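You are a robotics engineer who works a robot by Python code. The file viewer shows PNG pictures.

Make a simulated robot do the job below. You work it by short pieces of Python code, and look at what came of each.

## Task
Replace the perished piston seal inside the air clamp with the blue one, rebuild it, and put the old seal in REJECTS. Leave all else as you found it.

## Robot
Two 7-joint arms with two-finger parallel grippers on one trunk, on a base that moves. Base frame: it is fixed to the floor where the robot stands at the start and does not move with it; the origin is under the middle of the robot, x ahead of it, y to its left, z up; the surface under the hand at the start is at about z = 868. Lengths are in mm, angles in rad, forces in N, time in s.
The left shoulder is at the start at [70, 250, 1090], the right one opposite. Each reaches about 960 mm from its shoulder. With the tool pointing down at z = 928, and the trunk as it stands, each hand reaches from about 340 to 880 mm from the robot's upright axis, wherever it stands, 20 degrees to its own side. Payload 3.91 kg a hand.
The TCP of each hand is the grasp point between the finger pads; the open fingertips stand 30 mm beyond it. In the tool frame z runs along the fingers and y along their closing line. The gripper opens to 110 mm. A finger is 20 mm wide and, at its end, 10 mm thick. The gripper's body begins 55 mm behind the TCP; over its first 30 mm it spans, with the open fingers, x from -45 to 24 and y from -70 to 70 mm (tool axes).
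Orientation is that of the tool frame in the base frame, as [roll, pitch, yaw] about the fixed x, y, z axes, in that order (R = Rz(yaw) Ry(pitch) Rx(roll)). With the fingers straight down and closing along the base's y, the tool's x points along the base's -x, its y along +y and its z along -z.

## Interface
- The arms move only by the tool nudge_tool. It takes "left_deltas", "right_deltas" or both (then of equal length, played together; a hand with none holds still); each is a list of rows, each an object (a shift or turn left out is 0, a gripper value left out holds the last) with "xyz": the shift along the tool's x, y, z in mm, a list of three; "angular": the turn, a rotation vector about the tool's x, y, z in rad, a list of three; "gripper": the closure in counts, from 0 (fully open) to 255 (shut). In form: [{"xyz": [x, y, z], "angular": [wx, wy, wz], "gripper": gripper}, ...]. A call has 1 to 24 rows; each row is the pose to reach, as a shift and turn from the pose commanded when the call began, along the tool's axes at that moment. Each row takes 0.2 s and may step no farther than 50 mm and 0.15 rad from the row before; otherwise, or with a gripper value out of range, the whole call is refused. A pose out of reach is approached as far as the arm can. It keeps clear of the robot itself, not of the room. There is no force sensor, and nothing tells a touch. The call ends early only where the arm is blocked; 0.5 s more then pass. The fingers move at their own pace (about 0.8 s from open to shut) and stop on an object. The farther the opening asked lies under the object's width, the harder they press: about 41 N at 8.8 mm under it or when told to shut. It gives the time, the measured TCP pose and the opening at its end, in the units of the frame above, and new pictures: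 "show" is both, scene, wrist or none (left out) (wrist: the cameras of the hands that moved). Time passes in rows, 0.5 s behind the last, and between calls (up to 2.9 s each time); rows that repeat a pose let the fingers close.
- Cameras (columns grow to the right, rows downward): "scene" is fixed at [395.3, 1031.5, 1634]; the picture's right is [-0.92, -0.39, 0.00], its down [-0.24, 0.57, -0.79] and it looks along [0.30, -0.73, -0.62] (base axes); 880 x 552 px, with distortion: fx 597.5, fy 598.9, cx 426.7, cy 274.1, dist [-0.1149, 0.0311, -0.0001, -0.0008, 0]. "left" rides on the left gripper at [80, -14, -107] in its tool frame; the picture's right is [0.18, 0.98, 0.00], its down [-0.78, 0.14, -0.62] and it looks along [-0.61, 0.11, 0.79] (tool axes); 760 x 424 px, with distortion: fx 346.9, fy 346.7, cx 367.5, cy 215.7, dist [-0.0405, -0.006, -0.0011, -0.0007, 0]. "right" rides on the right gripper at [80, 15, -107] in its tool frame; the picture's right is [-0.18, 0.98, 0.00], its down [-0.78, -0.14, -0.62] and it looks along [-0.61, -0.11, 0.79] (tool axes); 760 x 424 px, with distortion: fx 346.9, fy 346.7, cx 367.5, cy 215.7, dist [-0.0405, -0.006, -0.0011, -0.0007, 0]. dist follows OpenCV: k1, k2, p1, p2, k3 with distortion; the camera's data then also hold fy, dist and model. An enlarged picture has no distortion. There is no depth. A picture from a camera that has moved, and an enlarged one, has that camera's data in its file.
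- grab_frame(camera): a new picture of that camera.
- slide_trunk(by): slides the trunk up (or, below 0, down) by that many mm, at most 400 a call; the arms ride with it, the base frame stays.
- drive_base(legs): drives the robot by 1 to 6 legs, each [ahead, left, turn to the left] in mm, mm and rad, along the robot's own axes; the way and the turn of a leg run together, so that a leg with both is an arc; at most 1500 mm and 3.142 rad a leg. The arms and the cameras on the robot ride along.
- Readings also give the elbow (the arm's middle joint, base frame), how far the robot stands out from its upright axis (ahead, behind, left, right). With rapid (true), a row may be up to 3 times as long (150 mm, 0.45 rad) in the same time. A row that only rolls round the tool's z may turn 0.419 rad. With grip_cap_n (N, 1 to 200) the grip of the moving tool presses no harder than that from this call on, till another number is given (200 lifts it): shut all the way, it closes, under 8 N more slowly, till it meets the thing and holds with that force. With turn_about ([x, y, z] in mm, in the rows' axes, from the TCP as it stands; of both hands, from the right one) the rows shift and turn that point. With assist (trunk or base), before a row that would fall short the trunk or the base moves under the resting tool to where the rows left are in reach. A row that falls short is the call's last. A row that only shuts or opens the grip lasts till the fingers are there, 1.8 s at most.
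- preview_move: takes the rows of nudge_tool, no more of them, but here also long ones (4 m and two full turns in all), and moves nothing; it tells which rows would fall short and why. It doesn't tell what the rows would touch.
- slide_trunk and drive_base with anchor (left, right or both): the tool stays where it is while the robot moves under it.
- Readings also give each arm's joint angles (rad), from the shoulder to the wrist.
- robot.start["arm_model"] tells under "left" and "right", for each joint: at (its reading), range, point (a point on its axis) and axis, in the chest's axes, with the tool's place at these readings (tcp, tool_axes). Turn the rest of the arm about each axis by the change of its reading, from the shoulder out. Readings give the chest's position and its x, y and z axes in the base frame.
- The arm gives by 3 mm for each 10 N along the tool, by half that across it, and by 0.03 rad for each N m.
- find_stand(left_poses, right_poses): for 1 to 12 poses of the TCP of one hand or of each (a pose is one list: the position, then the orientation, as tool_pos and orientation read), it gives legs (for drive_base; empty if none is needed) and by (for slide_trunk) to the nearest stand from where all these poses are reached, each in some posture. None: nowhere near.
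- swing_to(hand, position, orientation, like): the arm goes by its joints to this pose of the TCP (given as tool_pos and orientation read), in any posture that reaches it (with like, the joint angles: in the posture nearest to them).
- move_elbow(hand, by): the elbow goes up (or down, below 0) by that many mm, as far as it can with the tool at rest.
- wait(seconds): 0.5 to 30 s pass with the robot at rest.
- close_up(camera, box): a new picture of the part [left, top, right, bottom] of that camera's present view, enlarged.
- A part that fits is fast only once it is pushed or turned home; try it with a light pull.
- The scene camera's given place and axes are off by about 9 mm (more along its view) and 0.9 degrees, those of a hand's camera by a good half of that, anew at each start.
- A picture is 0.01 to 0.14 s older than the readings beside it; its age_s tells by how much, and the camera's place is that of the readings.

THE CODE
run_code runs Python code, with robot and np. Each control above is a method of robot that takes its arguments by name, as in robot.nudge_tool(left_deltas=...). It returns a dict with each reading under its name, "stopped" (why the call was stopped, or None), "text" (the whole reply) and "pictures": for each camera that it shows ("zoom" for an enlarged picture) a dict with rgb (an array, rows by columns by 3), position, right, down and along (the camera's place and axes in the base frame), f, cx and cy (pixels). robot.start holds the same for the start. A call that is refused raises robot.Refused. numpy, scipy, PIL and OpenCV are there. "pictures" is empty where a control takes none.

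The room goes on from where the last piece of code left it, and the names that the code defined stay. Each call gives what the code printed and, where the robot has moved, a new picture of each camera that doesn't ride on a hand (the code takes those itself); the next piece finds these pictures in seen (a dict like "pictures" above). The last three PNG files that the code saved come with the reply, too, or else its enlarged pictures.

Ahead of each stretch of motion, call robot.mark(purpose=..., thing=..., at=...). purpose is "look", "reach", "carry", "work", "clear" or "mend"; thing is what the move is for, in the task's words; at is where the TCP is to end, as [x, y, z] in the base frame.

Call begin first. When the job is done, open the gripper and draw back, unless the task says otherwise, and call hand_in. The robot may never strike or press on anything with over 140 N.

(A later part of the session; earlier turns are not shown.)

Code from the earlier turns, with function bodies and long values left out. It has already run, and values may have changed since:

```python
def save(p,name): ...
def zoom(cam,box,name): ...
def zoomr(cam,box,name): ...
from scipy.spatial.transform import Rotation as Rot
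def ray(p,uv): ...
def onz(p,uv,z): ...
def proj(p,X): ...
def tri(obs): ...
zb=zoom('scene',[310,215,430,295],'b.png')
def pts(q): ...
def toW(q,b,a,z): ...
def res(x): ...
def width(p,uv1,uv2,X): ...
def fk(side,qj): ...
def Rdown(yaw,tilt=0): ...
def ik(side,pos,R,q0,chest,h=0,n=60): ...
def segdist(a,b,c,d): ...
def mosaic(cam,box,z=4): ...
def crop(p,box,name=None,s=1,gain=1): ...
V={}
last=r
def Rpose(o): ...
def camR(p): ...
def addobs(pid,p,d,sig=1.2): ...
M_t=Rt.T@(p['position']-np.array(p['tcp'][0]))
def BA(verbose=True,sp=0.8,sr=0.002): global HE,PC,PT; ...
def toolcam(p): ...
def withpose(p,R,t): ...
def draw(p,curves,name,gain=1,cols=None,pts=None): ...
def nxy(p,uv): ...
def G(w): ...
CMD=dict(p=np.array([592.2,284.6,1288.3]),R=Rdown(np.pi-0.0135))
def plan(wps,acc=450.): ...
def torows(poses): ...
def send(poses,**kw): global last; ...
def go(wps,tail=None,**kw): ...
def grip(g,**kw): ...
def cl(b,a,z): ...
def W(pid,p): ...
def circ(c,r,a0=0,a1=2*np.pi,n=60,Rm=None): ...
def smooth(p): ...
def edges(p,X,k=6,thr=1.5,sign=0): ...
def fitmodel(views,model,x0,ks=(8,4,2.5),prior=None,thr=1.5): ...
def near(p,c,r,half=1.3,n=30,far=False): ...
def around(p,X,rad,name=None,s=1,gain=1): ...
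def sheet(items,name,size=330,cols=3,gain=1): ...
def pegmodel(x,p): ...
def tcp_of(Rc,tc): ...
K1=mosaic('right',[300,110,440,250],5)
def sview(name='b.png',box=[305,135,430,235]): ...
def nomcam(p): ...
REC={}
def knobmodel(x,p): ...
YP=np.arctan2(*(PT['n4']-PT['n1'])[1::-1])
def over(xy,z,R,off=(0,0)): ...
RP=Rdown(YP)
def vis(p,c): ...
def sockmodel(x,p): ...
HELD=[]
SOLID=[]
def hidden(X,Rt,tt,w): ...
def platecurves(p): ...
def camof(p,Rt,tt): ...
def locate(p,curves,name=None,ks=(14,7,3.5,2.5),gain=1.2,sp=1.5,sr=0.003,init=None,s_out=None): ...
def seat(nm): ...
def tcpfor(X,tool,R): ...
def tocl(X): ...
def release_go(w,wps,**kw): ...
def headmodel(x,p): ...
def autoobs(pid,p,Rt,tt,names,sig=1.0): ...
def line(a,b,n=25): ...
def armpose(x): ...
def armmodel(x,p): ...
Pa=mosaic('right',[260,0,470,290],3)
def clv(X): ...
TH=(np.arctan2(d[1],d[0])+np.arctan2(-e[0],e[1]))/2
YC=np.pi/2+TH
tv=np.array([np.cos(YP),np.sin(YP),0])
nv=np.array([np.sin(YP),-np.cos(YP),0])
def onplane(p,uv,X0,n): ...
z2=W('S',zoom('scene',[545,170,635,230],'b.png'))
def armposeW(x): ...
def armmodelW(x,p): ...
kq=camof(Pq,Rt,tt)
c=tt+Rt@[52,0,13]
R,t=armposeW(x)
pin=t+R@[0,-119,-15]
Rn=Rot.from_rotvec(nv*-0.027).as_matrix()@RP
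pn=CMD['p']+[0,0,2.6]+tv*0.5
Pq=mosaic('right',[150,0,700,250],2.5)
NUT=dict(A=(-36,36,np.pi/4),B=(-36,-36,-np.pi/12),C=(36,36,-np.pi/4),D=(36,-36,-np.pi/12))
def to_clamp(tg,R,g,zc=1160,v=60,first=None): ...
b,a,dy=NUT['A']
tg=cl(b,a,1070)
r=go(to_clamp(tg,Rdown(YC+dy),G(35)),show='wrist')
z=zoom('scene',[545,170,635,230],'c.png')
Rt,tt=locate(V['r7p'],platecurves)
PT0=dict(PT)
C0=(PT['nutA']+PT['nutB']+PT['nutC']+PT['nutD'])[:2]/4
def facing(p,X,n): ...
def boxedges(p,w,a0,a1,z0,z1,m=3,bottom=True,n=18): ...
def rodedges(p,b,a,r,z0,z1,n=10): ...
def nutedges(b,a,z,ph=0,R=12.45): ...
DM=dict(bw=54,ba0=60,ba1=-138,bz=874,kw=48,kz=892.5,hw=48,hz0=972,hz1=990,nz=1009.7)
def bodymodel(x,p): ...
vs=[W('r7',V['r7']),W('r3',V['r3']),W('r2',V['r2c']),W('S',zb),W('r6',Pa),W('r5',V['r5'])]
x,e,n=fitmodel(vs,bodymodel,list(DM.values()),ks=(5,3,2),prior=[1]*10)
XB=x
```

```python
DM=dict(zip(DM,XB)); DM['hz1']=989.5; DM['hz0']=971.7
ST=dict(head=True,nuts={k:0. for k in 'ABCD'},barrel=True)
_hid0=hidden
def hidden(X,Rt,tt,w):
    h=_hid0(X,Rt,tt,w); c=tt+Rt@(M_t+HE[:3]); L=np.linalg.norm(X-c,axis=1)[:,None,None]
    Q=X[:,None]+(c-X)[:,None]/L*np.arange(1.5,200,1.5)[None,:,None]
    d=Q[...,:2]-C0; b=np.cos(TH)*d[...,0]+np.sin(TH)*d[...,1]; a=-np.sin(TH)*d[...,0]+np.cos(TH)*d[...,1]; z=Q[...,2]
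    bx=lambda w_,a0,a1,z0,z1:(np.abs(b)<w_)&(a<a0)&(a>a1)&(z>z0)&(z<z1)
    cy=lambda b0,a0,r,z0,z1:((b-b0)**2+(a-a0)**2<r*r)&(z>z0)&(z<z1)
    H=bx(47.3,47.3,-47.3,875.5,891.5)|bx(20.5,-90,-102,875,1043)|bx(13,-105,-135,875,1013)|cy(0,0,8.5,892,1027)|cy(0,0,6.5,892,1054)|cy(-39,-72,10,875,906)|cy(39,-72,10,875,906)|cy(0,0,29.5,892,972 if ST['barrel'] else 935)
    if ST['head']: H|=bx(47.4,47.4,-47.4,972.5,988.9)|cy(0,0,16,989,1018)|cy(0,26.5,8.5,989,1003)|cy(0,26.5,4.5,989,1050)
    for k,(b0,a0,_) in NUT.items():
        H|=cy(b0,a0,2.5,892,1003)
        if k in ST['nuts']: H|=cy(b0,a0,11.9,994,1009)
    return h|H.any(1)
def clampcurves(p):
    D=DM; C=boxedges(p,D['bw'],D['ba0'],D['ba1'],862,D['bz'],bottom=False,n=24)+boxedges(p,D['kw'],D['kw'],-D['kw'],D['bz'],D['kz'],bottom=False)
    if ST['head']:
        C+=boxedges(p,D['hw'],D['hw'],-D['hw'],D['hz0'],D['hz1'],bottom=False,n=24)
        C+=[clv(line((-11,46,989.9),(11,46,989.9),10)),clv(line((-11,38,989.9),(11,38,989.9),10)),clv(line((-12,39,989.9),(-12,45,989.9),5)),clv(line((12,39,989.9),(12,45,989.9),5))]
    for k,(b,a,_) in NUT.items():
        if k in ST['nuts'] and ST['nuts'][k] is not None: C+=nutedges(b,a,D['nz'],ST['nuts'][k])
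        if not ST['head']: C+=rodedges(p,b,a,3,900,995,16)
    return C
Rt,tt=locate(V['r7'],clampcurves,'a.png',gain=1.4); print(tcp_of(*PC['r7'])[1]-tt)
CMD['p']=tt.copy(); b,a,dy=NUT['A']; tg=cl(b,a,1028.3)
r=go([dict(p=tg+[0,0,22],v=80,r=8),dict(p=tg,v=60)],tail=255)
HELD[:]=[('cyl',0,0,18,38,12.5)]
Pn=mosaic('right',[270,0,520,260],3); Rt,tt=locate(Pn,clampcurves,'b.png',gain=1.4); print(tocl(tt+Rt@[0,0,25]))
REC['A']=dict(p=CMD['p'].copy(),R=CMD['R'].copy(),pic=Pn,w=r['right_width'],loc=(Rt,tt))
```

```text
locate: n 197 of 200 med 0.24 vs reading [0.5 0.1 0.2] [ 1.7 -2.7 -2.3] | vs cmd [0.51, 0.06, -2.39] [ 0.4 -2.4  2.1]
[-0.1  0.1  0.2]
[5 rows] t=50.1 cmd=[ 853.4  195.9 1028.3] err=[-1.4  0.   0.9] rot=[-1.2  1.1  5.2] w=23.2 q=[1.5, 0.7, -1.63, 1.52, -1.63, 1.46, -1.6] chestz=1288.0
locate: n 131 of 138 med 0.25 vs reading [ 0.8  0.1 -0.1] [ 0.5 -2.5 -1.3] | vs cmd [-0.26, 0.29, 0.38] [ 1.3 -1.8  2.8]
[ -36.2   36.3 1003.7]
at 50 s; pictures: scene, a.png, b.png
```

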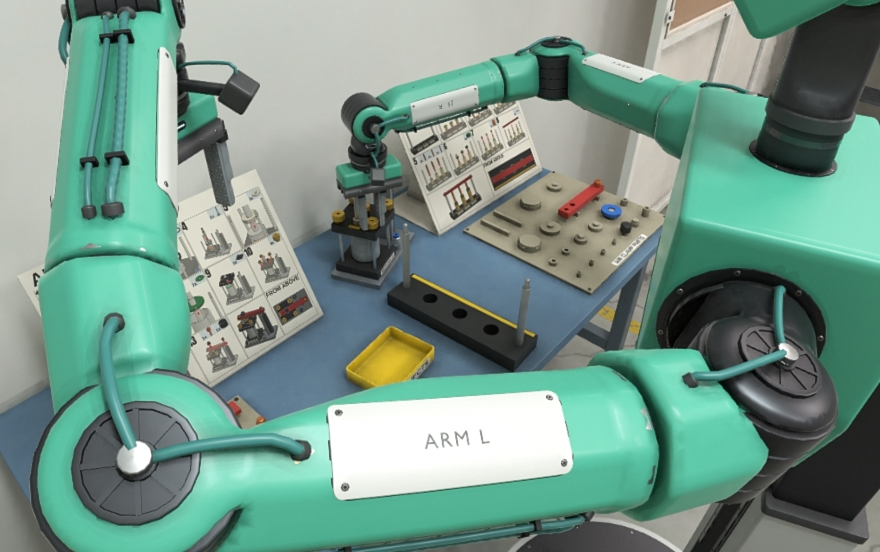

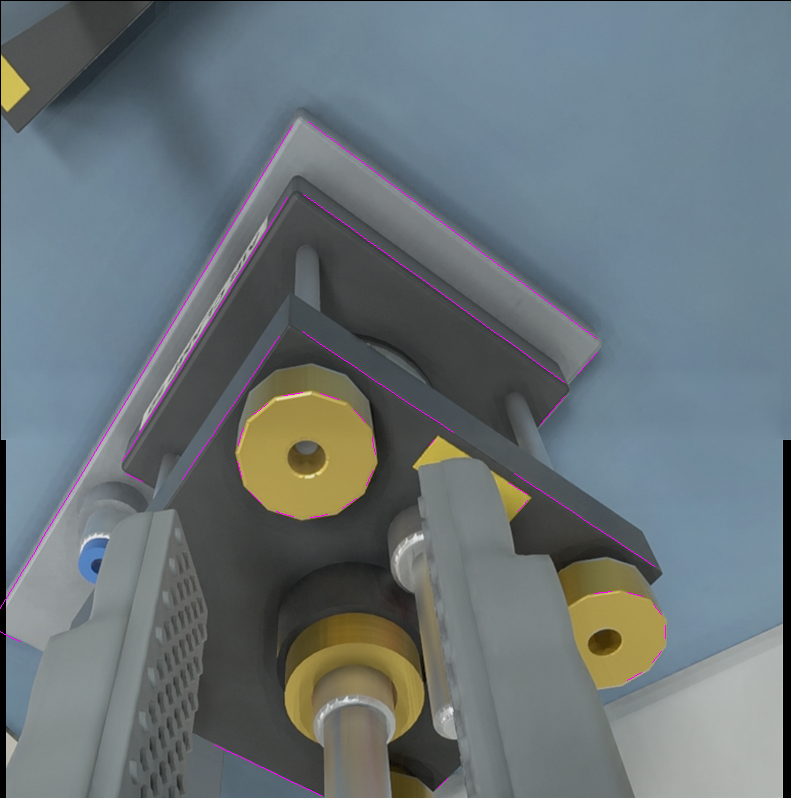

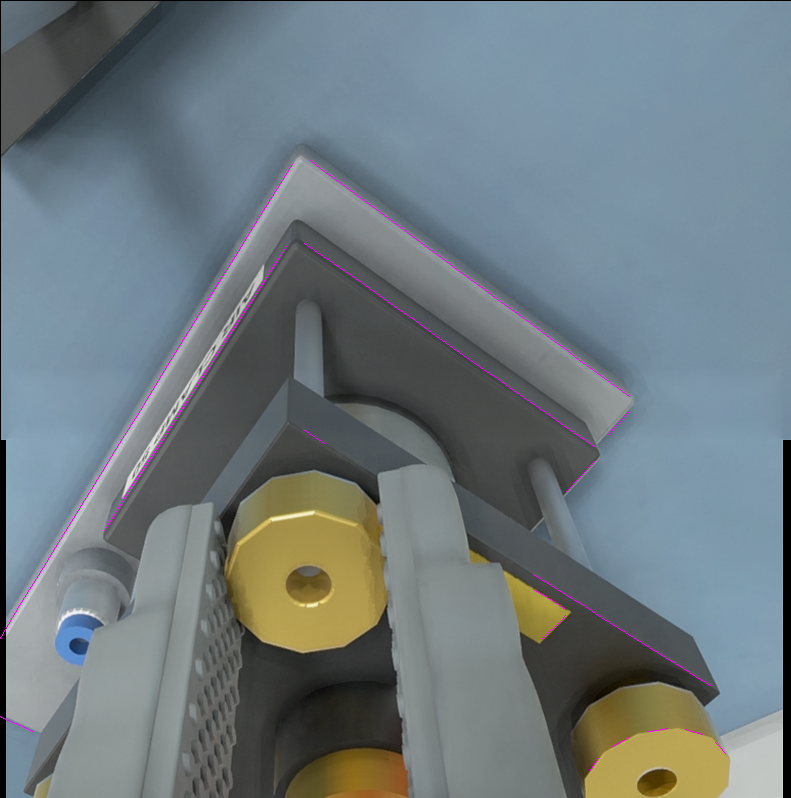

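```python
robot.mark(purpose='work',thing='brass nut of the air clamp',at=(CMD['p']+[0,0,4]).tolist())
s_before=zoom('scene',[325,195,405,290],'b.png')
r=go([dict(p=CMD['p']+[0,0,4],v=12)])
ST['nuts']['A']=None
Pn2=mosaic('right',[270,0,520,260],3); Rt,tt=locate(Pn2,clampcurves,'a.png',gain=1.4); print(tocl(tt+Rt@[0,0,25]))
s_after=zoom('scene',[325,195,405,290],'c.png')
```

```text
[2 rows] t=50.7 cmd=[ 853.4  195.9 1032.3] err=[-1.4  0.  -3.1] rot=[-1.2  1.1  5.2] w=23.2 q=[1.5, 0.7, -1.63, 1.53, -1.63, 1.46, -1.6] chestz=1288.0
locate: n 131 of 138 med 0.24 vs reading [ 0.8  0.1 -0.1] [ 0.7 -2.6 -1.4] | vs cmd [-0.26, 0.28, -3.63] [ 1.4 -1.8  2.7]
[ -36.2   36.3 1003.7]
at 51 s; pictures: scene, b.png, a.png, c.png
```

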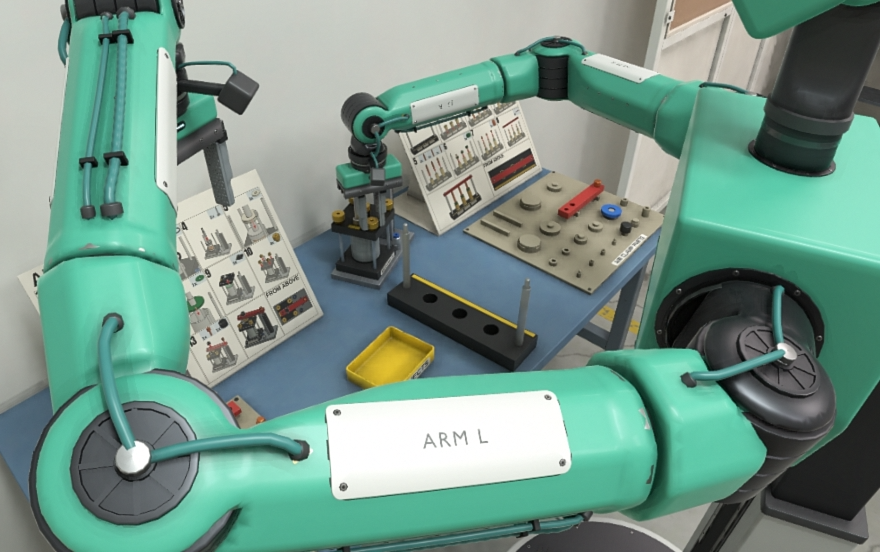

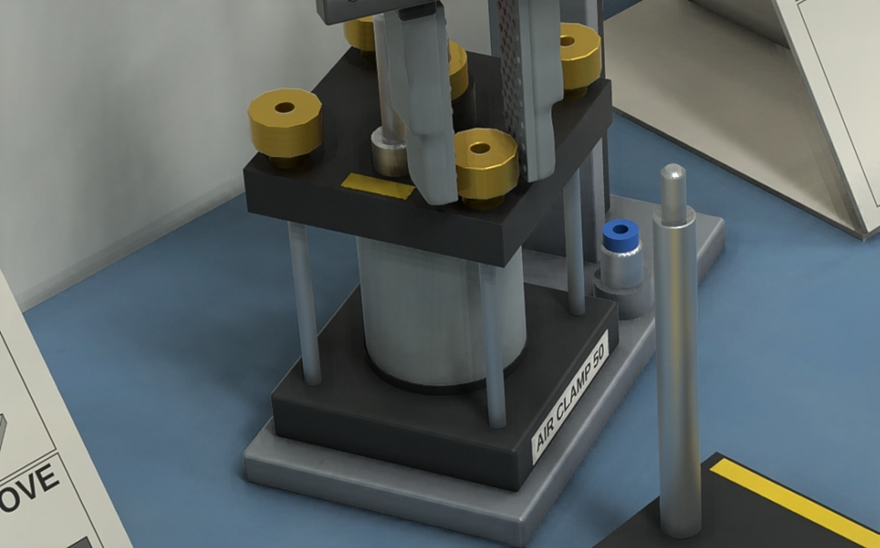

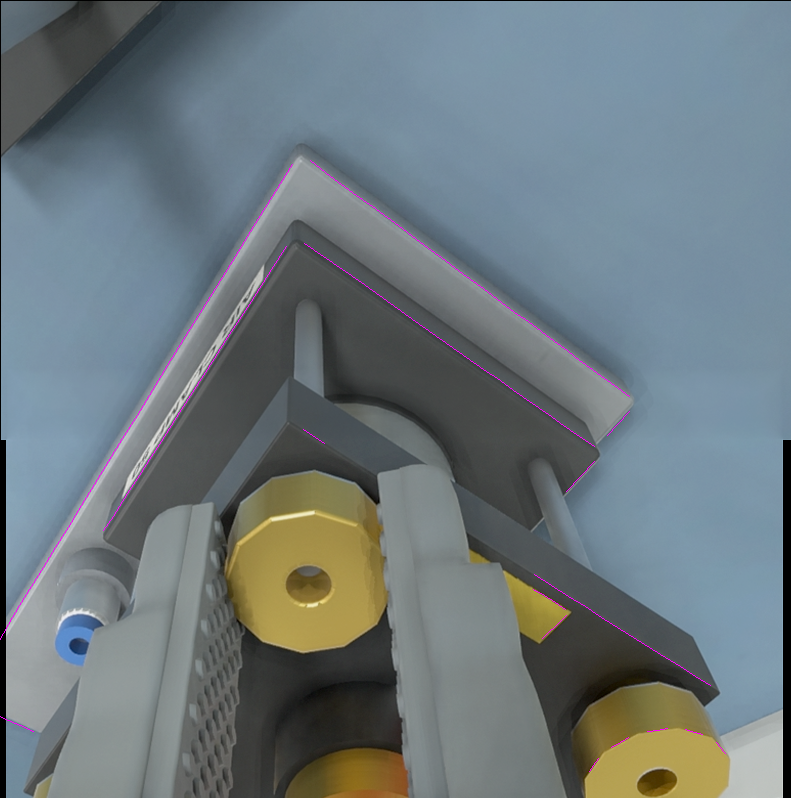

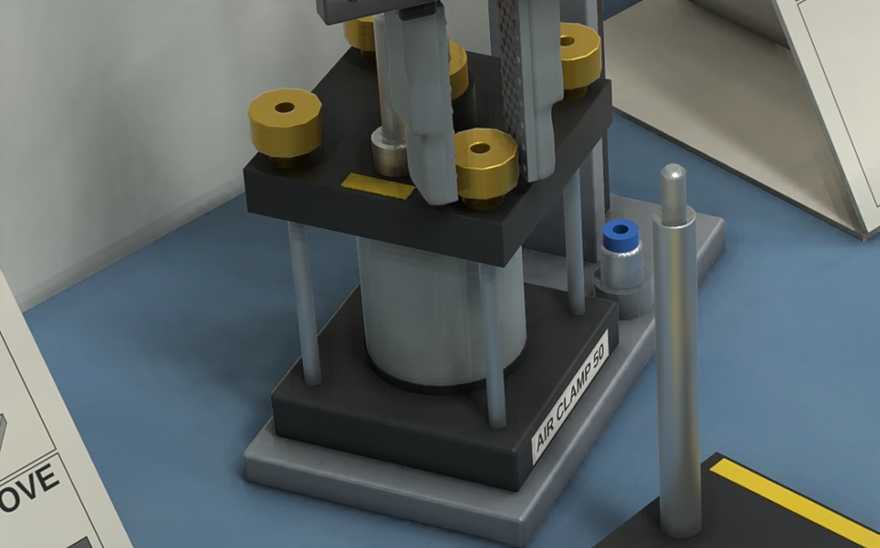

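```python
def turn(ang,dz=0,step=0.3,g=None,pre=[],post=[],**kw):
    n=max(1,int(np.ceil(abs(ang)/step))); f=np.arange(1,n+1)/n
    if n>=4:
        w=np.ones(n); w[0]=w[-1]=0.6; f=np.cumsum(w)/w.sum()
        while abs(ang)*np.diff(np.r_[0,f]).max()>0.41: n+=1; w=np.ones(n); w[0]=w[-1]=0.6; f=np.cumsum(w)/w.sum()
    p0=CMD['p'].copy(); R0_=CMD['R'].copy(); rows=[]
    for u in f:
        row=dict(xyz=[0,0,-dz*u],angular=[0,0,-ang*u])
        if g is not None: row['gripper']=g
        rows.append(row)
    global last
    rows=pre+rows+[dict(rows[-1],**q) for q in post]
    r=robot.nudge_tool(right_deltas=rows,**kw); last=r
    CMD['p']=p0+R0_@np.array([0,0,-dz]); CMD['R']=R0_@Rot.from_rotvec([0,0,-ang]).as_matrix()
    e=np.array(r['right_tool_pos'])-CMD['p']; er=Rot.from_matrix(Rpose(r['right_orientation'])@CMD['R'].T).as_rotvec()*1e3
    print(f"[turn {ang:.2f}, {len(rows)} rows] t={r['time_s']} cmd={CMD['p']} err={e} rot={er} w={r['right_width']} q={np.round(r['right_joint angles'],2).tolist()}")
    if r['stopped'] or 'short' in r['text'] or 'block' in r['text']: print(r['text']); raise RuntimeError('stopped')
    return r
r=turn(0.6,step=0.15)
Pn=mosaic('right',[270,0,520,260],3); Rt,tt=locate(Pn,clampcurves,'a.png',gain=1.4); print(tocl(tt+Rt@[0,0,25]))
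s_after=zoom('scene',[325,195,405,290],'c.png')
```

```text
[turn 0.60, 4 rows] t=51.9 cmd=[ 853.4  195.9 1032.3] err=[-1.6 -0.3 -3. ] rot=[-1.4  1.2  1.2] w=23.2 q=[1.5, 0.7, -1.65, 1.53, -1.62, 1.45, -2.19]
locate: n 77 of 154 med 0.29 vs reading [ 0.4 -0.5 -0.1] [-1.3  1.7 -2.2] | vs cmd [-0.93, 0.05, -3.46] [-1.3  2.3 -2. ]
[ -37.    36.1 1003.8]
at 52 s; pictures: scene, a.png, c.png
```

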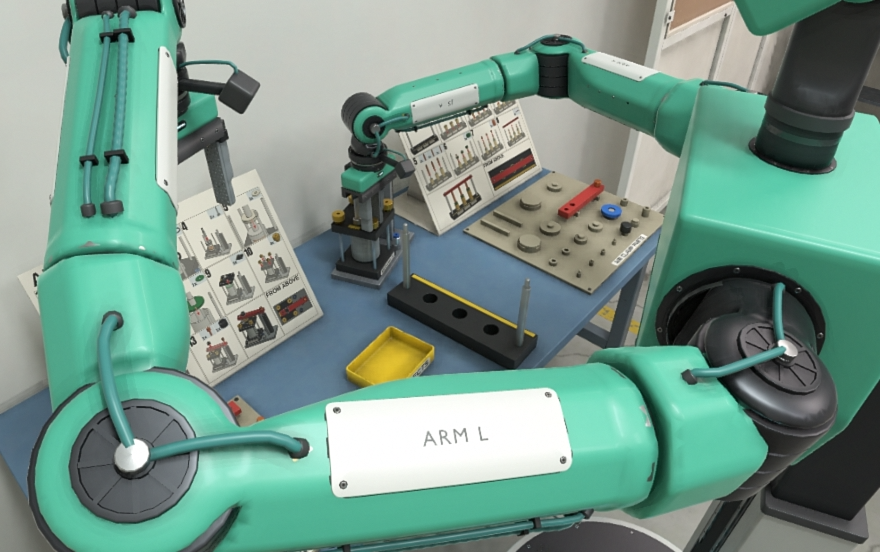

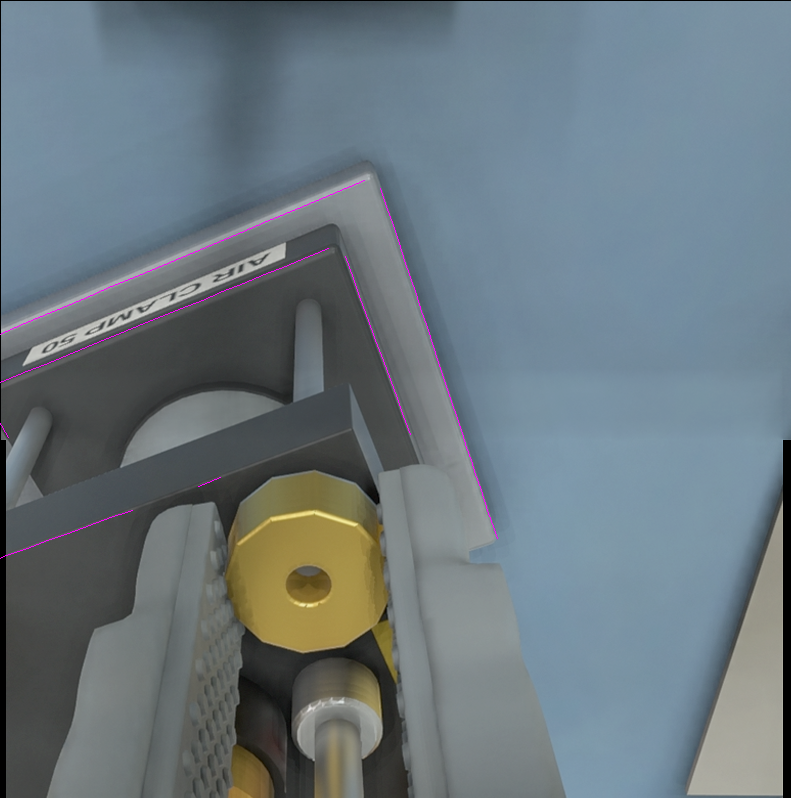

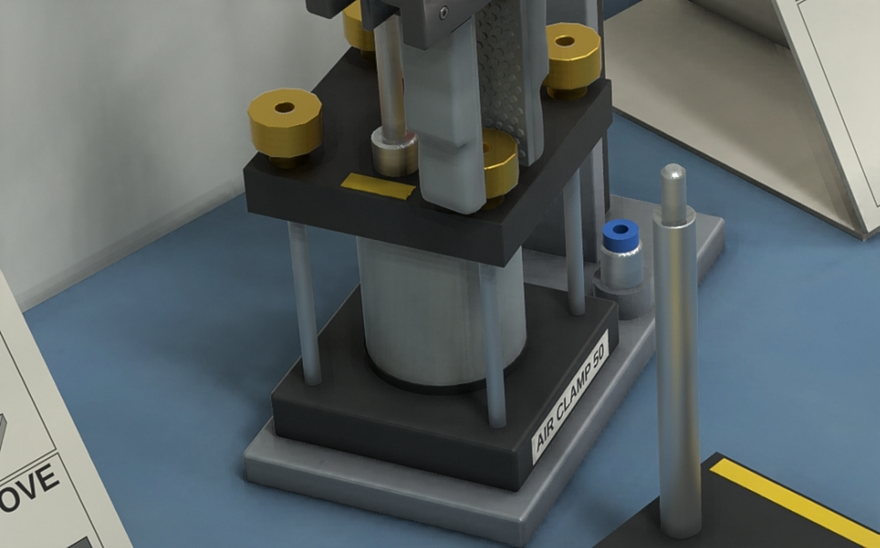

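```python
r=turn(0.72,step=0.2)
Pn=mosaic('right',[200,0,520,260],3); Rt,tt=locate(Pn,clampcurves,'a.png',gain=1.4); print(tocl(tt+Rt@[0,0,25])); print(r['text'])
s_after=zoom('scene',[325,195,405,290],'c.png')
```

```text
[turn 0.72, 4 rows] t=53.1 cmd=[ 853.4  195.9 1032.3] err=[-1.5 -1.5 -2.8] rot=[-1.3 -0.9  5.3] w=23.2 q=[1.5, 0.7, -1.64, 1.53, -1.62, 1.45, -2.92]
locate: n 110 of 206 med 0.27 vs reading [ 0.9 -0.3  0. ] [ 3.1 -1.8 -0.1] | vs cmd [-0.69, -0.27, -3.15] [ 2.9 -1.6  4.2]
[ -36.7   35.8 1004.2]
time_s: 53.1
left_tool_pos: [801.3, 675.1, 1329.6]
left_orientation: [3.14, -0.002, 3.127]
left_width: 110.1
left_joint angles: [1.777, 0.712, -1.255, 1.581, 1.745, -2.012, 0.932]
left_elbow: [583.8, 935.6, 1361.5]
right_tool_pos: [851.9, 194.4, 1029.5]
right_orientation: [-3.14, 0.0, -2.552]
right_width: 23.2
right_joint angles: [1.503, 0.705, -1.642, 1.531, -1.625, 1.449, -2.915]
right_elbow: [579.0, -56.0, 1265.6]
right joints allow a turn about the tool's z of: [5.934, 0.0]
trunk travel left (down, up): [-725.0, 215.0]
robot x, y, heading: [200.6, 439.9, -0.017]
stands out: [711.0, 290.0, 579.0, 571.0]
chest position: [204.5, 441.6, 1290.1]
chest axes: [[0.9999, -0.0143, -0.0054], [0.0144, 0.9999, 0.0005], [0.0054, -0.0005, 1.0]]
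at 53 s; pictures: scene, a.png, c.png
```

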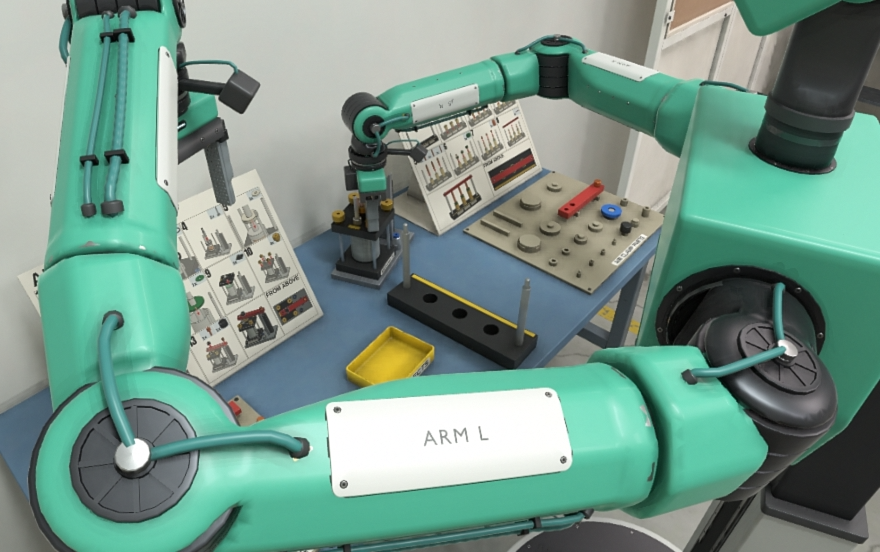

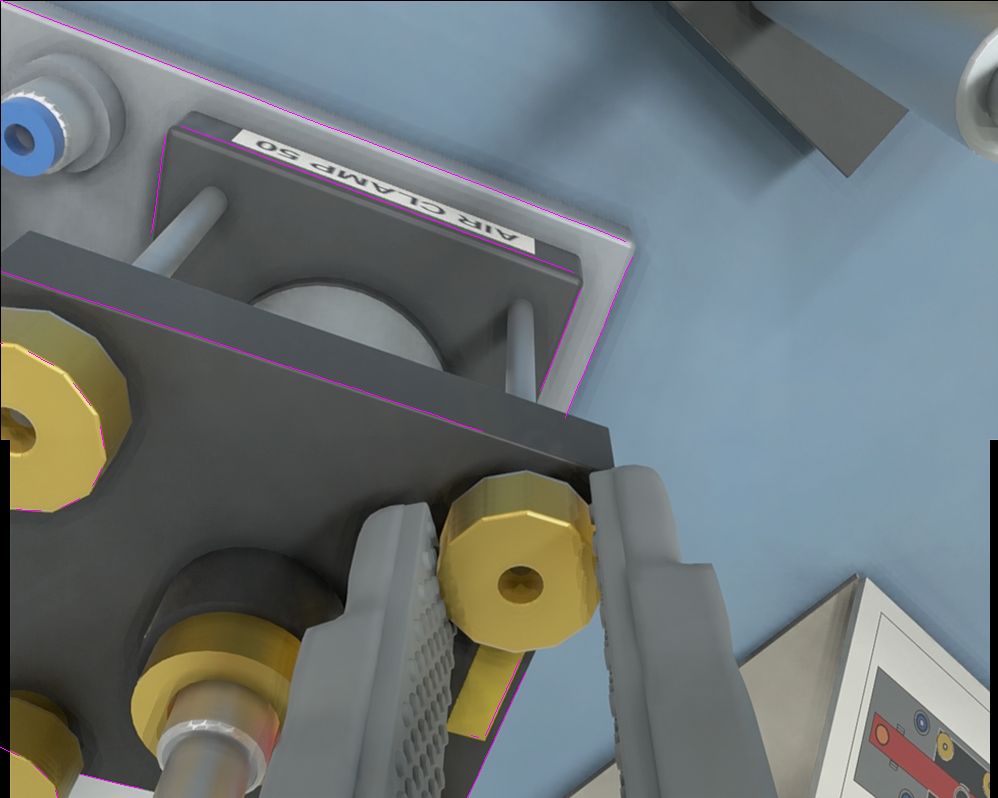

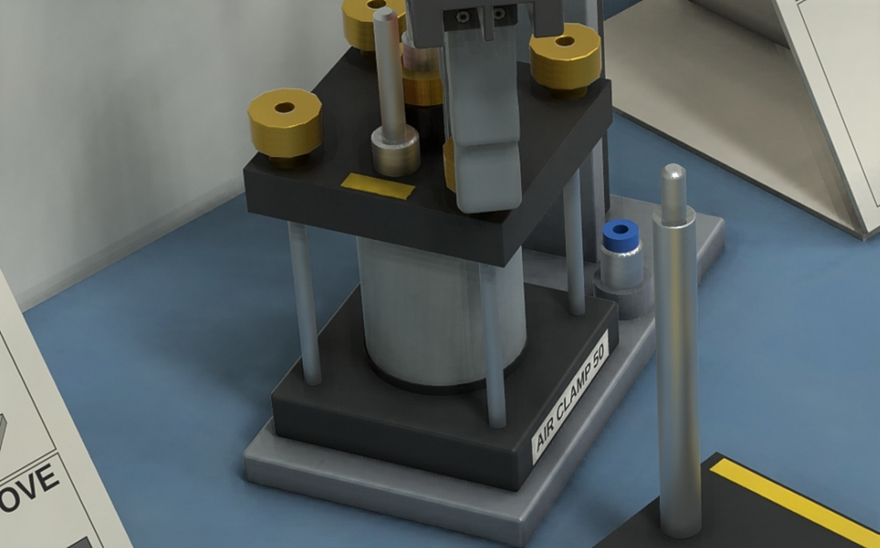

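```python
def onx(p,uv,x): o,d=ray(p,uv); return o+d*(x-o[0])/d[0]
kt=toolcam(K1); print(onx(kt,(718,358),9),onx(kt,(663,356),9),onx(kt,(626,215),8), 'pad at 13.85')
def regrip(ang,z_end,w=31,lift=24,xy=None):
    # relax, open, swing back in an arc, come down and close
    global last
    p0=CMD['p'].copy(); R0_=CMD['R'].copy(); pe=np.r_[p0[:2] if xy is None else xy,z_end]
    n=int(np.ceil(abs(ang)/0.39))+1; wt=np.ones(n); wt[0]=wt[-1]=0.5; f=np.cumsum(wt)/wt.sum()
    d=R0_.T@(pe-p0); rows=[dict(xyz=d.tolist()),dict(xyz=d.tolist(),gripper=G(w))]
    for u in f:
        h=lift*min(1,np.sin(np.pi*u)*1.35) if lift else 0
        rows.append(dict(xyz=(d+[0,0,-h]).tolist(),angular=[0,0,-ang*u]))
    rows.append(dict(rows[-1])); rows.append(dict(rows[-1],gripper=255))
    return rows,pe,R0_@Rot.from_rotvec([0,0,-ang]).as_matrix()
rows,pe,Re=regrip(-1.5*np.pi,1028.7)
try: print(len(rows),robot.preview_move(right_deltas=rows)['text'])
except Exception as e: print(e)
```

```text
[ 9.  28.8  2.6] [ 9.  24.9  4.1] [ 8.  24.8 28.8] pad at 13.85
18 every row is in reach
at 53 s; pictures: scene
```

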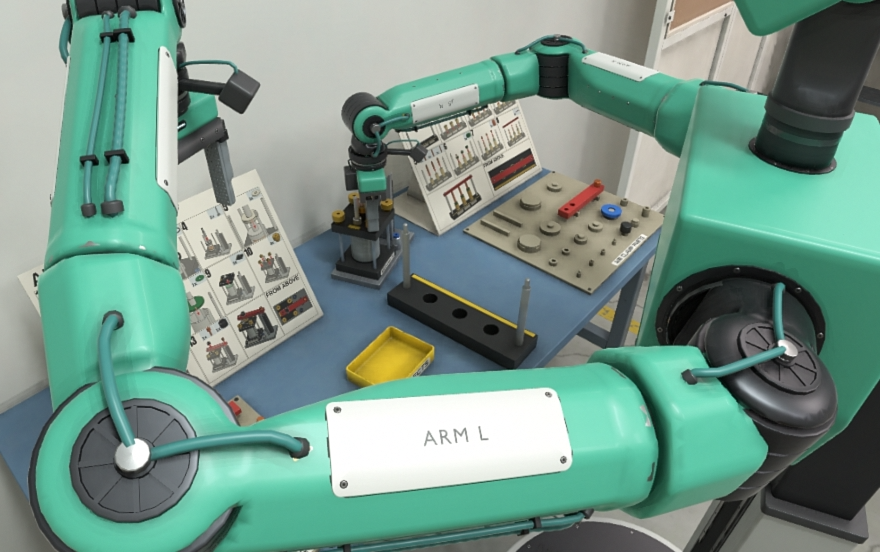

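```python
def runrows(rows,pe,Re,**kw):
    global last
    r=robot.nudge_tool(right_deltas=rows,**kw); last=r; CMD['p']=np.array(pe,float); CMD['R']=Re.copy()
    e=np.array(r['right_tool_pos'])-CMD['p']; er=Rot.from_matrix(Rpose(r['right_orientation'])@CMD['R'].T).as_rotvec()*1e3
    print(f"[{len(rows)} rows] t={r['time_s']} cmd={CMD['p']} err={e} rot={er} w={r['right_width']} q={np.round(r['right_joint angles'],2).tolist()}")
    if r['stopped'] or 'short' in r['text'] or 'block' in r['text']: print(r['text']); raise RuntimeError('stopped')
    return r
rows,pe,Re=regrip(-1.5*np.pi,1028.7)
r=runrows(rows,pe,Re)
Pn=mosaic('right',[200,0,520,260],3); Rt,tt=locate(Pn,clampcurves,'a.png',gain=1.4); print(tocl(tt+Rt@[0,0,25]))
s_after=zoom('scene',[325,195,405,290],'c.png')
```

```text
Traceback (most recent call last):
  File "code51", line 9, in <module>
    r=runrows(rows,pe,Re)
  File "code51", line 3, in runrows
    r=robot.nudge_tool(right_deltas=rows,**kw); last=r; CMD['p']=np.array(pe,float); CMD['R']=Re.copy()
Refused: row 3 steps farther than a row can; nothing moved
at 53 s; pictures: scene
```

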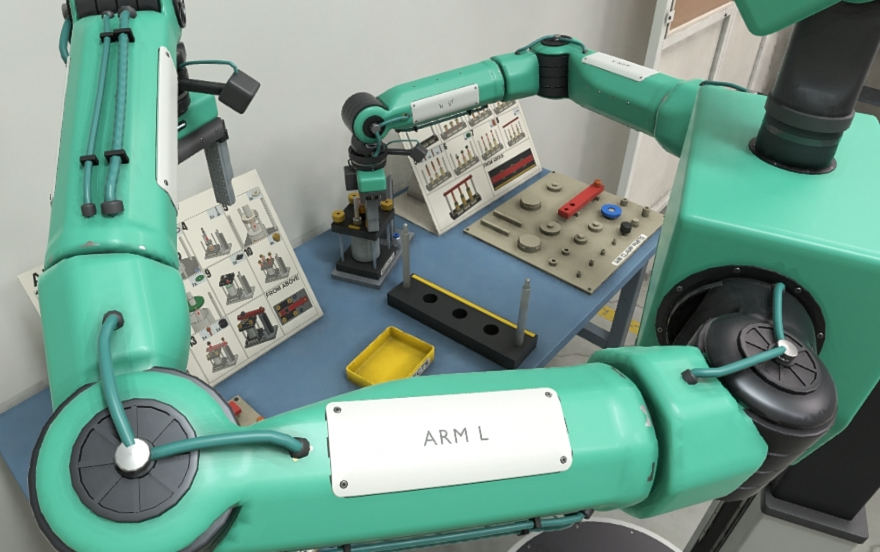

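```python
def regrip(ang,z_end,w=31,lift=24,xy=None):
    p0=CMD['p'].copy(); R0_=CMD['R'].copy(); pe=np.r_[p0[:2] if xy is None else xy,z_end]; sg=np.sign(ang)
    d=R0_.T@(pe-p0); rows=[]
    if np.linalg.norm(d)>0.8: rows.append(dict(xyz=d.tolist()))
    rows.append(dict(xyz=d.tolist(),gripper=G(w)))
    row=lambda h,a:dict(xyz=(d+[0,0,-h]).tolist(),angular=[0,0,-a])
    if lift:
        rows+=[row(lift*0.5,sg*0.08),row(lift,sg*0.22)]
        rem=ang-sg*0.44; n=int(np.ceil(abs(rem)/0.405)); rows+=[row(lift,sg*0.22+rem*(i+1)/n) for i in range(n)]
        rows+=[row(lift*0.55,ang-sg*0.08),row(lift*0.15,ang-sg*0.01),row(0,ang)]
    else:
        n=int(np.ceil(abs(ang)/0.405))+1; wt=np.ones(n); wt[0]=wt[-1]=0.5; rows+=[row(0,ang*u) for u in np.cumsum(wt)/wt.sum()]
    rows.append(dict(rows[-1],gripper=255))
    return rows,pe,R0_@Rot.from_rotvec([0,0,-ang]).as_matrix()
rows,pe,Re=regrip(-1.5*np.pi,1028.7)
r=runrows(rows,pe,Re)
Pn=mosaic('right',[200,0,520,260],3); Rt,tt=locate(Pn,clampcurves,'a.png',gain=1.4); print(tocl(tt+Rt@[0,0,25]))
s_after=zoom('scene',[325,195,405,290],'c.png')
```

```text
[19 rows] t=57.6 cmd=[ 853.4  195.9 1028.7] err=[-1.2  0.4  0.8] rot=[-2.   3.   1.5] w=23.2 q=[1.49, 0.7, -1.62, 1.52, -1.63, 1.47, 1.8]
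locate: n 69 of 201 med 0.27 vs reading [1.5 0.6 0.5] [-0.7  0.7 -2.2] | vs cmd [-0.71, 1.13, 1.52] [-4.2  5.1 -2.4]
[ -36.8   37.1 1005.2]
at 58 s; pictures: scene, a.png, c.png
```

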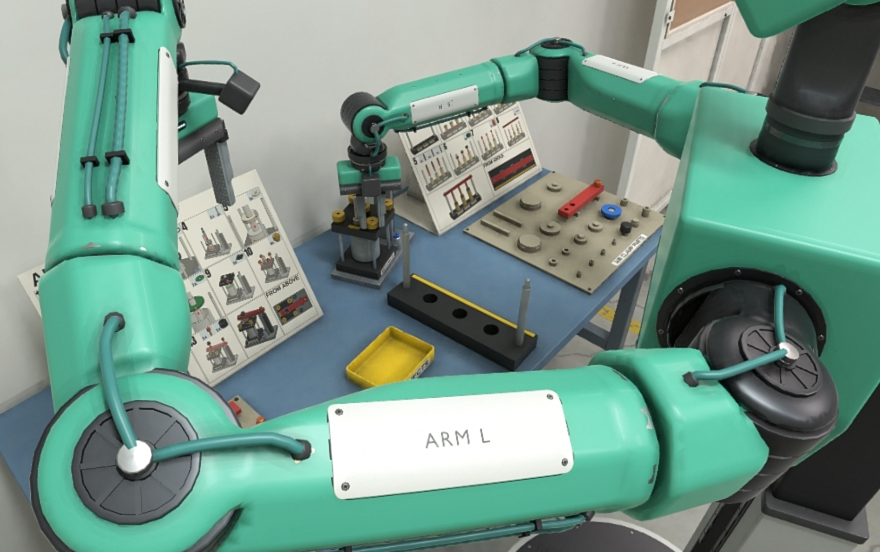

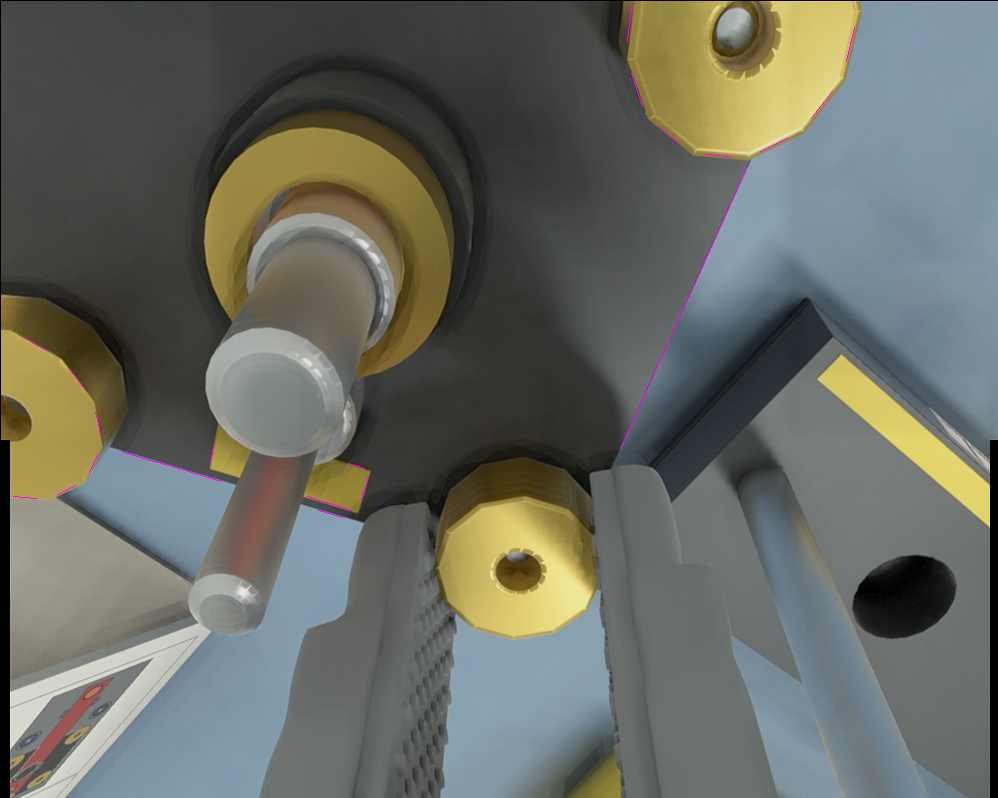

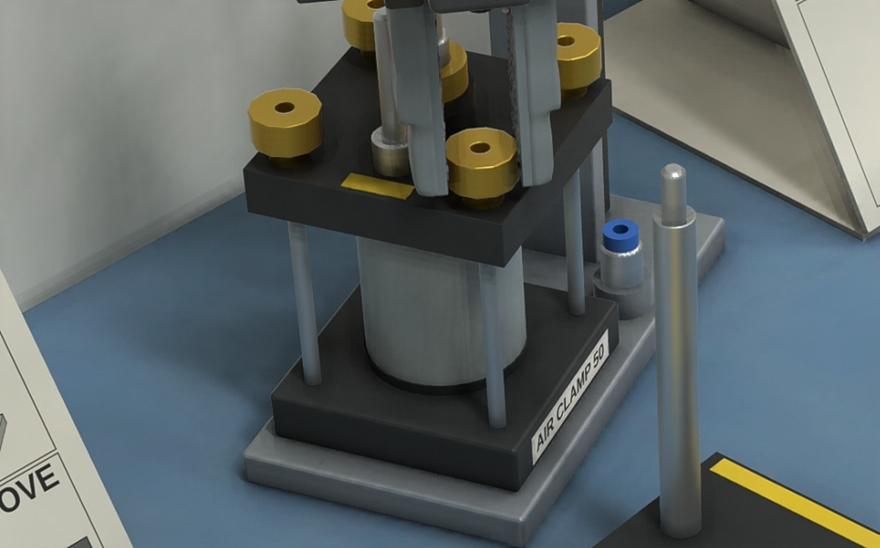

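```python
z0=last['right_tool_pos'][2]; tot=1.32
send([(CMD['p']+[0,0,3.5],CMD['R'],None)]); print('z',last['right_tool_pos'][2]-z0)
for i in range(3):
    r=turn(np.pi/2,step=0.4); tot+=np.pi/2; dz=r['right_tool_pos'][2]-z0; print('total',round(tot,2),'rise',round(dz,2))
    if dz>2.6: break
Pn=mosaic('right',[200,0,520,260],3); Rt,tt=locate(Pn,clampcurves,'a.png',gain=1.4); print(tocl(tt+Rt@[0,0,25]))
s_after=zoom('scene',[325,195,405,290],'c.png')
```

```text
[1 rows] t=58.1 cmd=[ 853.4  195.9 1032.2] err=[-1.2  0.4 -2.7] rot=[-2.   3.   1.5] w=23.2 q=[1.49, 0.7, -1.62, 1.52, -1.63, 1.47, 1.8] chestz=1286.7
z 0.0
[turn 1.57, 5 rows] t=59.6 cmd=[ 853.4  195.9 1032.2] err=[-3.  -0.8 -1.6] rot=[-1.2  2.8  3.7] w=23.2 q=[1.51, 0.7, -1.64, 1.52, -1.61, 1.46, 0.22]
total 2.89 rise 1.1
[turn 1.57, 5 rows] t=61.0 cmd=[ 853.4  195.9 1032.2] err=[ 0.6 -1.4 -2.3] rot=[-2.8 -1.2 12.9] w=23.2 q=[1.52, 0.7, -1.66, 1.53, -1.61, 1.45, -1.35]
total 4.46 rise 0.4
[turn 1.57, 5 rows] t=62.3 cmd=[ 853.4  195.9 1032.2] err=[ 0.5 -0.8 -2.3] rot=[ 1.2 -2.8  2.3] w=23.2 q=[1.52, 0.7, -1.66, 1.53, -1.61, 1.44, -2.91]
total 6.03 rise 0.4
locate: n 111 of 206 med 0.28 vs reading [1.5 0.2 0.7] [ 2.6 -2.3 -0.3] | vs cmd [0.66, 0.63, -1.24] [ 5.1 -3.3  1.1]
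[ -35.2   36.7 1006. ]
at 62 s; pictures: scene, a.png, c.png
```

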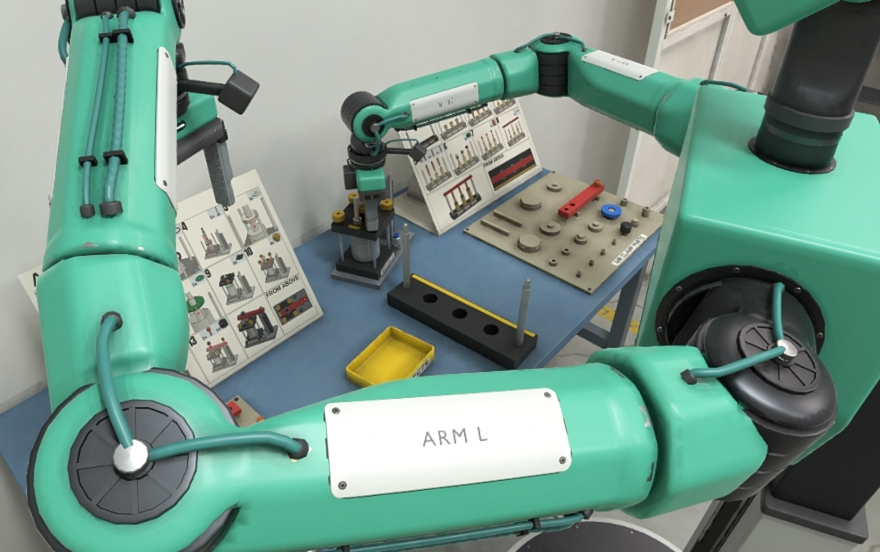

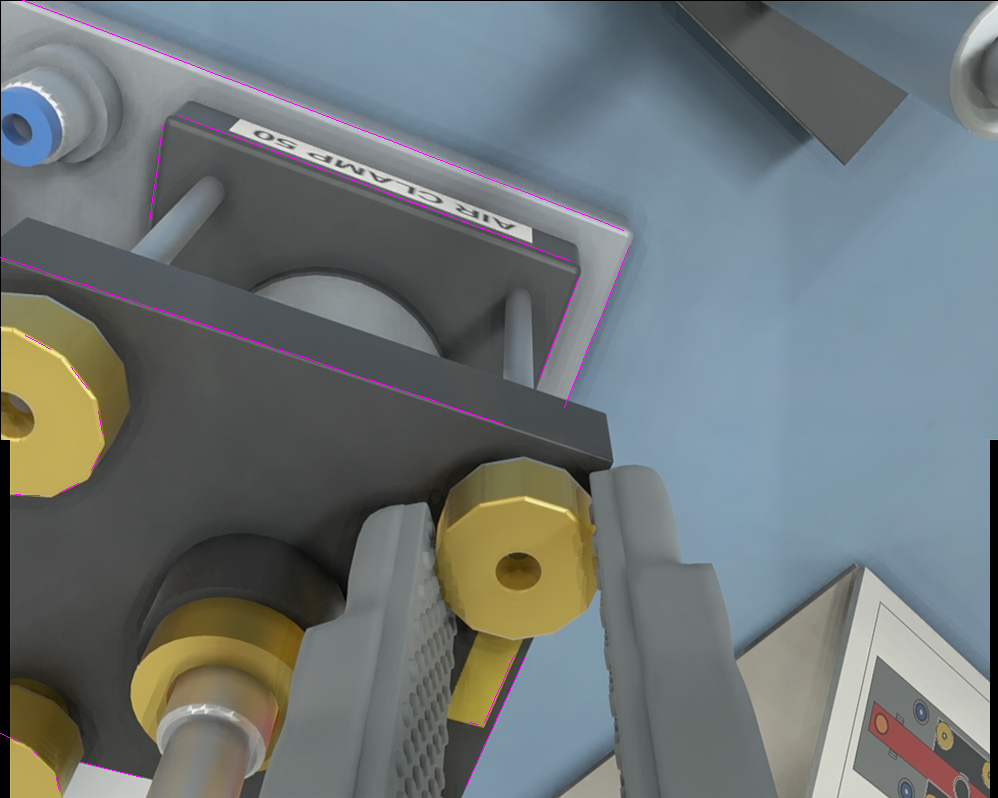

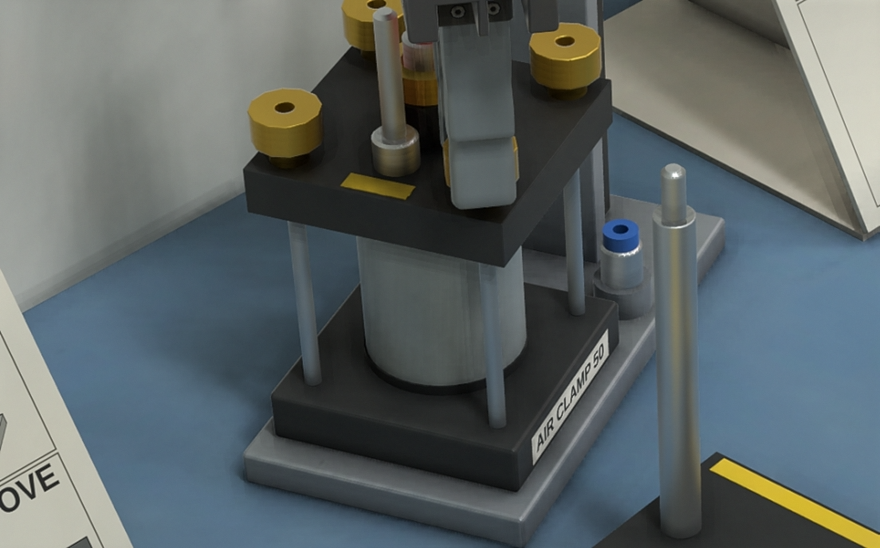

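```python
def nut_tool(x,p):
    C=[line((x[0]+12.45*np.cos(t),x[1]+12.45*np.sin(t),x[2]),(x[0]+12.45*np.cos(t+np.pi/6),x[1]+12.45*np.sin(t+np.pi/6),x[2]),7)[1:6] for t in np.arange(12)*np.pi/6+x[3] if abs(np.sin(t+np.pi/12))<0.8 and np.cos(t+np.pi/12)<0]
    C+=[line((x[0]+12.45*np.cos(t),x[1]+12.45*np.sin(t),x[2]+x[4]),(x[0]+12.45*np.cos(t+np.pi/6),x[1]+12.45*np.sin(t+np.pi/6),x[2]+x[4]),7)[1:6] for t in np.arange(12)*np.pi/6+x[3] if np.cos(t+np.pi/12)>0.6]
    return C+[near(p,(x[0],x[1],x[2]),x[5],1.4,n=14)]
def fitnut(p,z0=19,name=None,x0=0):
    kt=toolcam(p); smooth(kt); best=None
    for dx in(-1.2,0,1.2):
        x,e,n=fitmodel([kt],nut_tool,[x0+dx,0,z0,np.pi/12,13,3.4],ks=(12,6,3),prior=[3,0.3,4,0.1,1.5,0.5])
        if best is None or e/n<best[1]/best[2]: best=(x,e,n)
    x,e,n=best; print('nut in hand',np.round(x,2).tolist(),round(e,2),n)
    if name: q=around(kt,(0,0,z0+4),22,s=2); draw(q,nut_tool(x,q),name)
    return x
x1=fitnut(REC['A']['pic'],19,'a.png'); R_,t_=REC['A']['loc']; print(tocl(t_+R_@x1[:3]))
Pz=mosaic('right',[305,125,430,220],6); x2=fitnut(Pz,20,'b.png'); print(tocl(tt+Rt@x2[:3]))
z=W('S',zoom('scene',[358,208,388,232],'c.png')); draw(z,[near(z,cl(-36,36,1009.5),12.4,1.5,far=True),near(z,cl(-36,36,996.5),12.4,1.5)],'c.png')
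```

```text
Traceback (most recent call last):
  File "code54", line 13, in <module>
    x1=fitnut(REC['A']['pic'],19,'a.png'); R_,t_=REC['A']['loc']; print(tocl(t_+R_@x1[:3]))
  File "code54", line 8, in fitnut
    x,e,n=fitmodel([kt],nut_tool,[x0+dx,0,z0,np.pi/12,13,3.4],ks=(12,6,3),prior=[3,0.3,4,0.1,1.5,0.5])
          ~~~~~~~~^^^^^^^^^^^^^^^^^^^^^^^^^^^^^^^^^^^^^^^^^^^^^^^^^^^^^^^^^^^^^^^^^^^^^^^^^^^^^^^^^^^^
  File "code20", line 31, in fitmodel
    s=least_squares(res,x,loss='cauchy',f_scale=max(0.7,k/4)); x=s.x
  File "code20", line 28, in res
    for X,(e,nr,ok) in zip(model(y,p),Ev): r.append((((proj(p,X)-e)*nr).sum(1))[ok])
                                                       ~~~~~~~~~^~
ValueError: operands could not be broadcast together with shapes (5,2) (14,2)
at 62 s; pictures: none, as the robot has not moved
```

```python
def nut_tool(x,p):
    def ed(k,z):
        t=np.pi/6*k+x[3]; return line((x[0]+12.45*np.cos(t),x[1]+12.45*np.sin(t),z),(x[0]+12.45*np.cos(t+np.pi/6),x[1]+12.45*np.sin(t+np.pi/6),z),7)[1:6]
    return [ed(k,x[2]) for k in(3,4,5,6,7)]+[ed(k,x[2]+x[4]) for k in(-2,-1,0)]+[ed(k,x[2]) for k in(-2,-1,0)]+[near(p,(x[0],x[1],x[2]),x[5],1.4,n=14)]
x1=fitnut(REC['A']['pic'],19,'a.png'); R_,t_=REC['A']['loc']; print(tocl(t_+R_@x1[:3]))
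Pz=mosaic('right',[305,125,430,220],6); x2=fitnut(Pz,20,'b.png'); print(tocl(tt+Rt@x2[:3]))
z=W('S',zoom('scene',[358,208,388,232],'c.png')); draw(z,[near(z,cl(-36,36,1009.5),12.4,1.5,far=True),near(z,cl(-36,36,996.5),12.4,1.5)],'c.png')
```

```text
nut in hand [0.23, 0.02, 18.16, 0.26, 12.03, 3.33] 0.05 75
[ -36.4   36.5 1010.5]
nut in hand [1.65, -0.02, 19.66, 0.26, 11.99, 3.34] 0.23 75
[ -36.6   35.8 1011.3]
at 62 s; pictures: a.png, b.png, c.png
```

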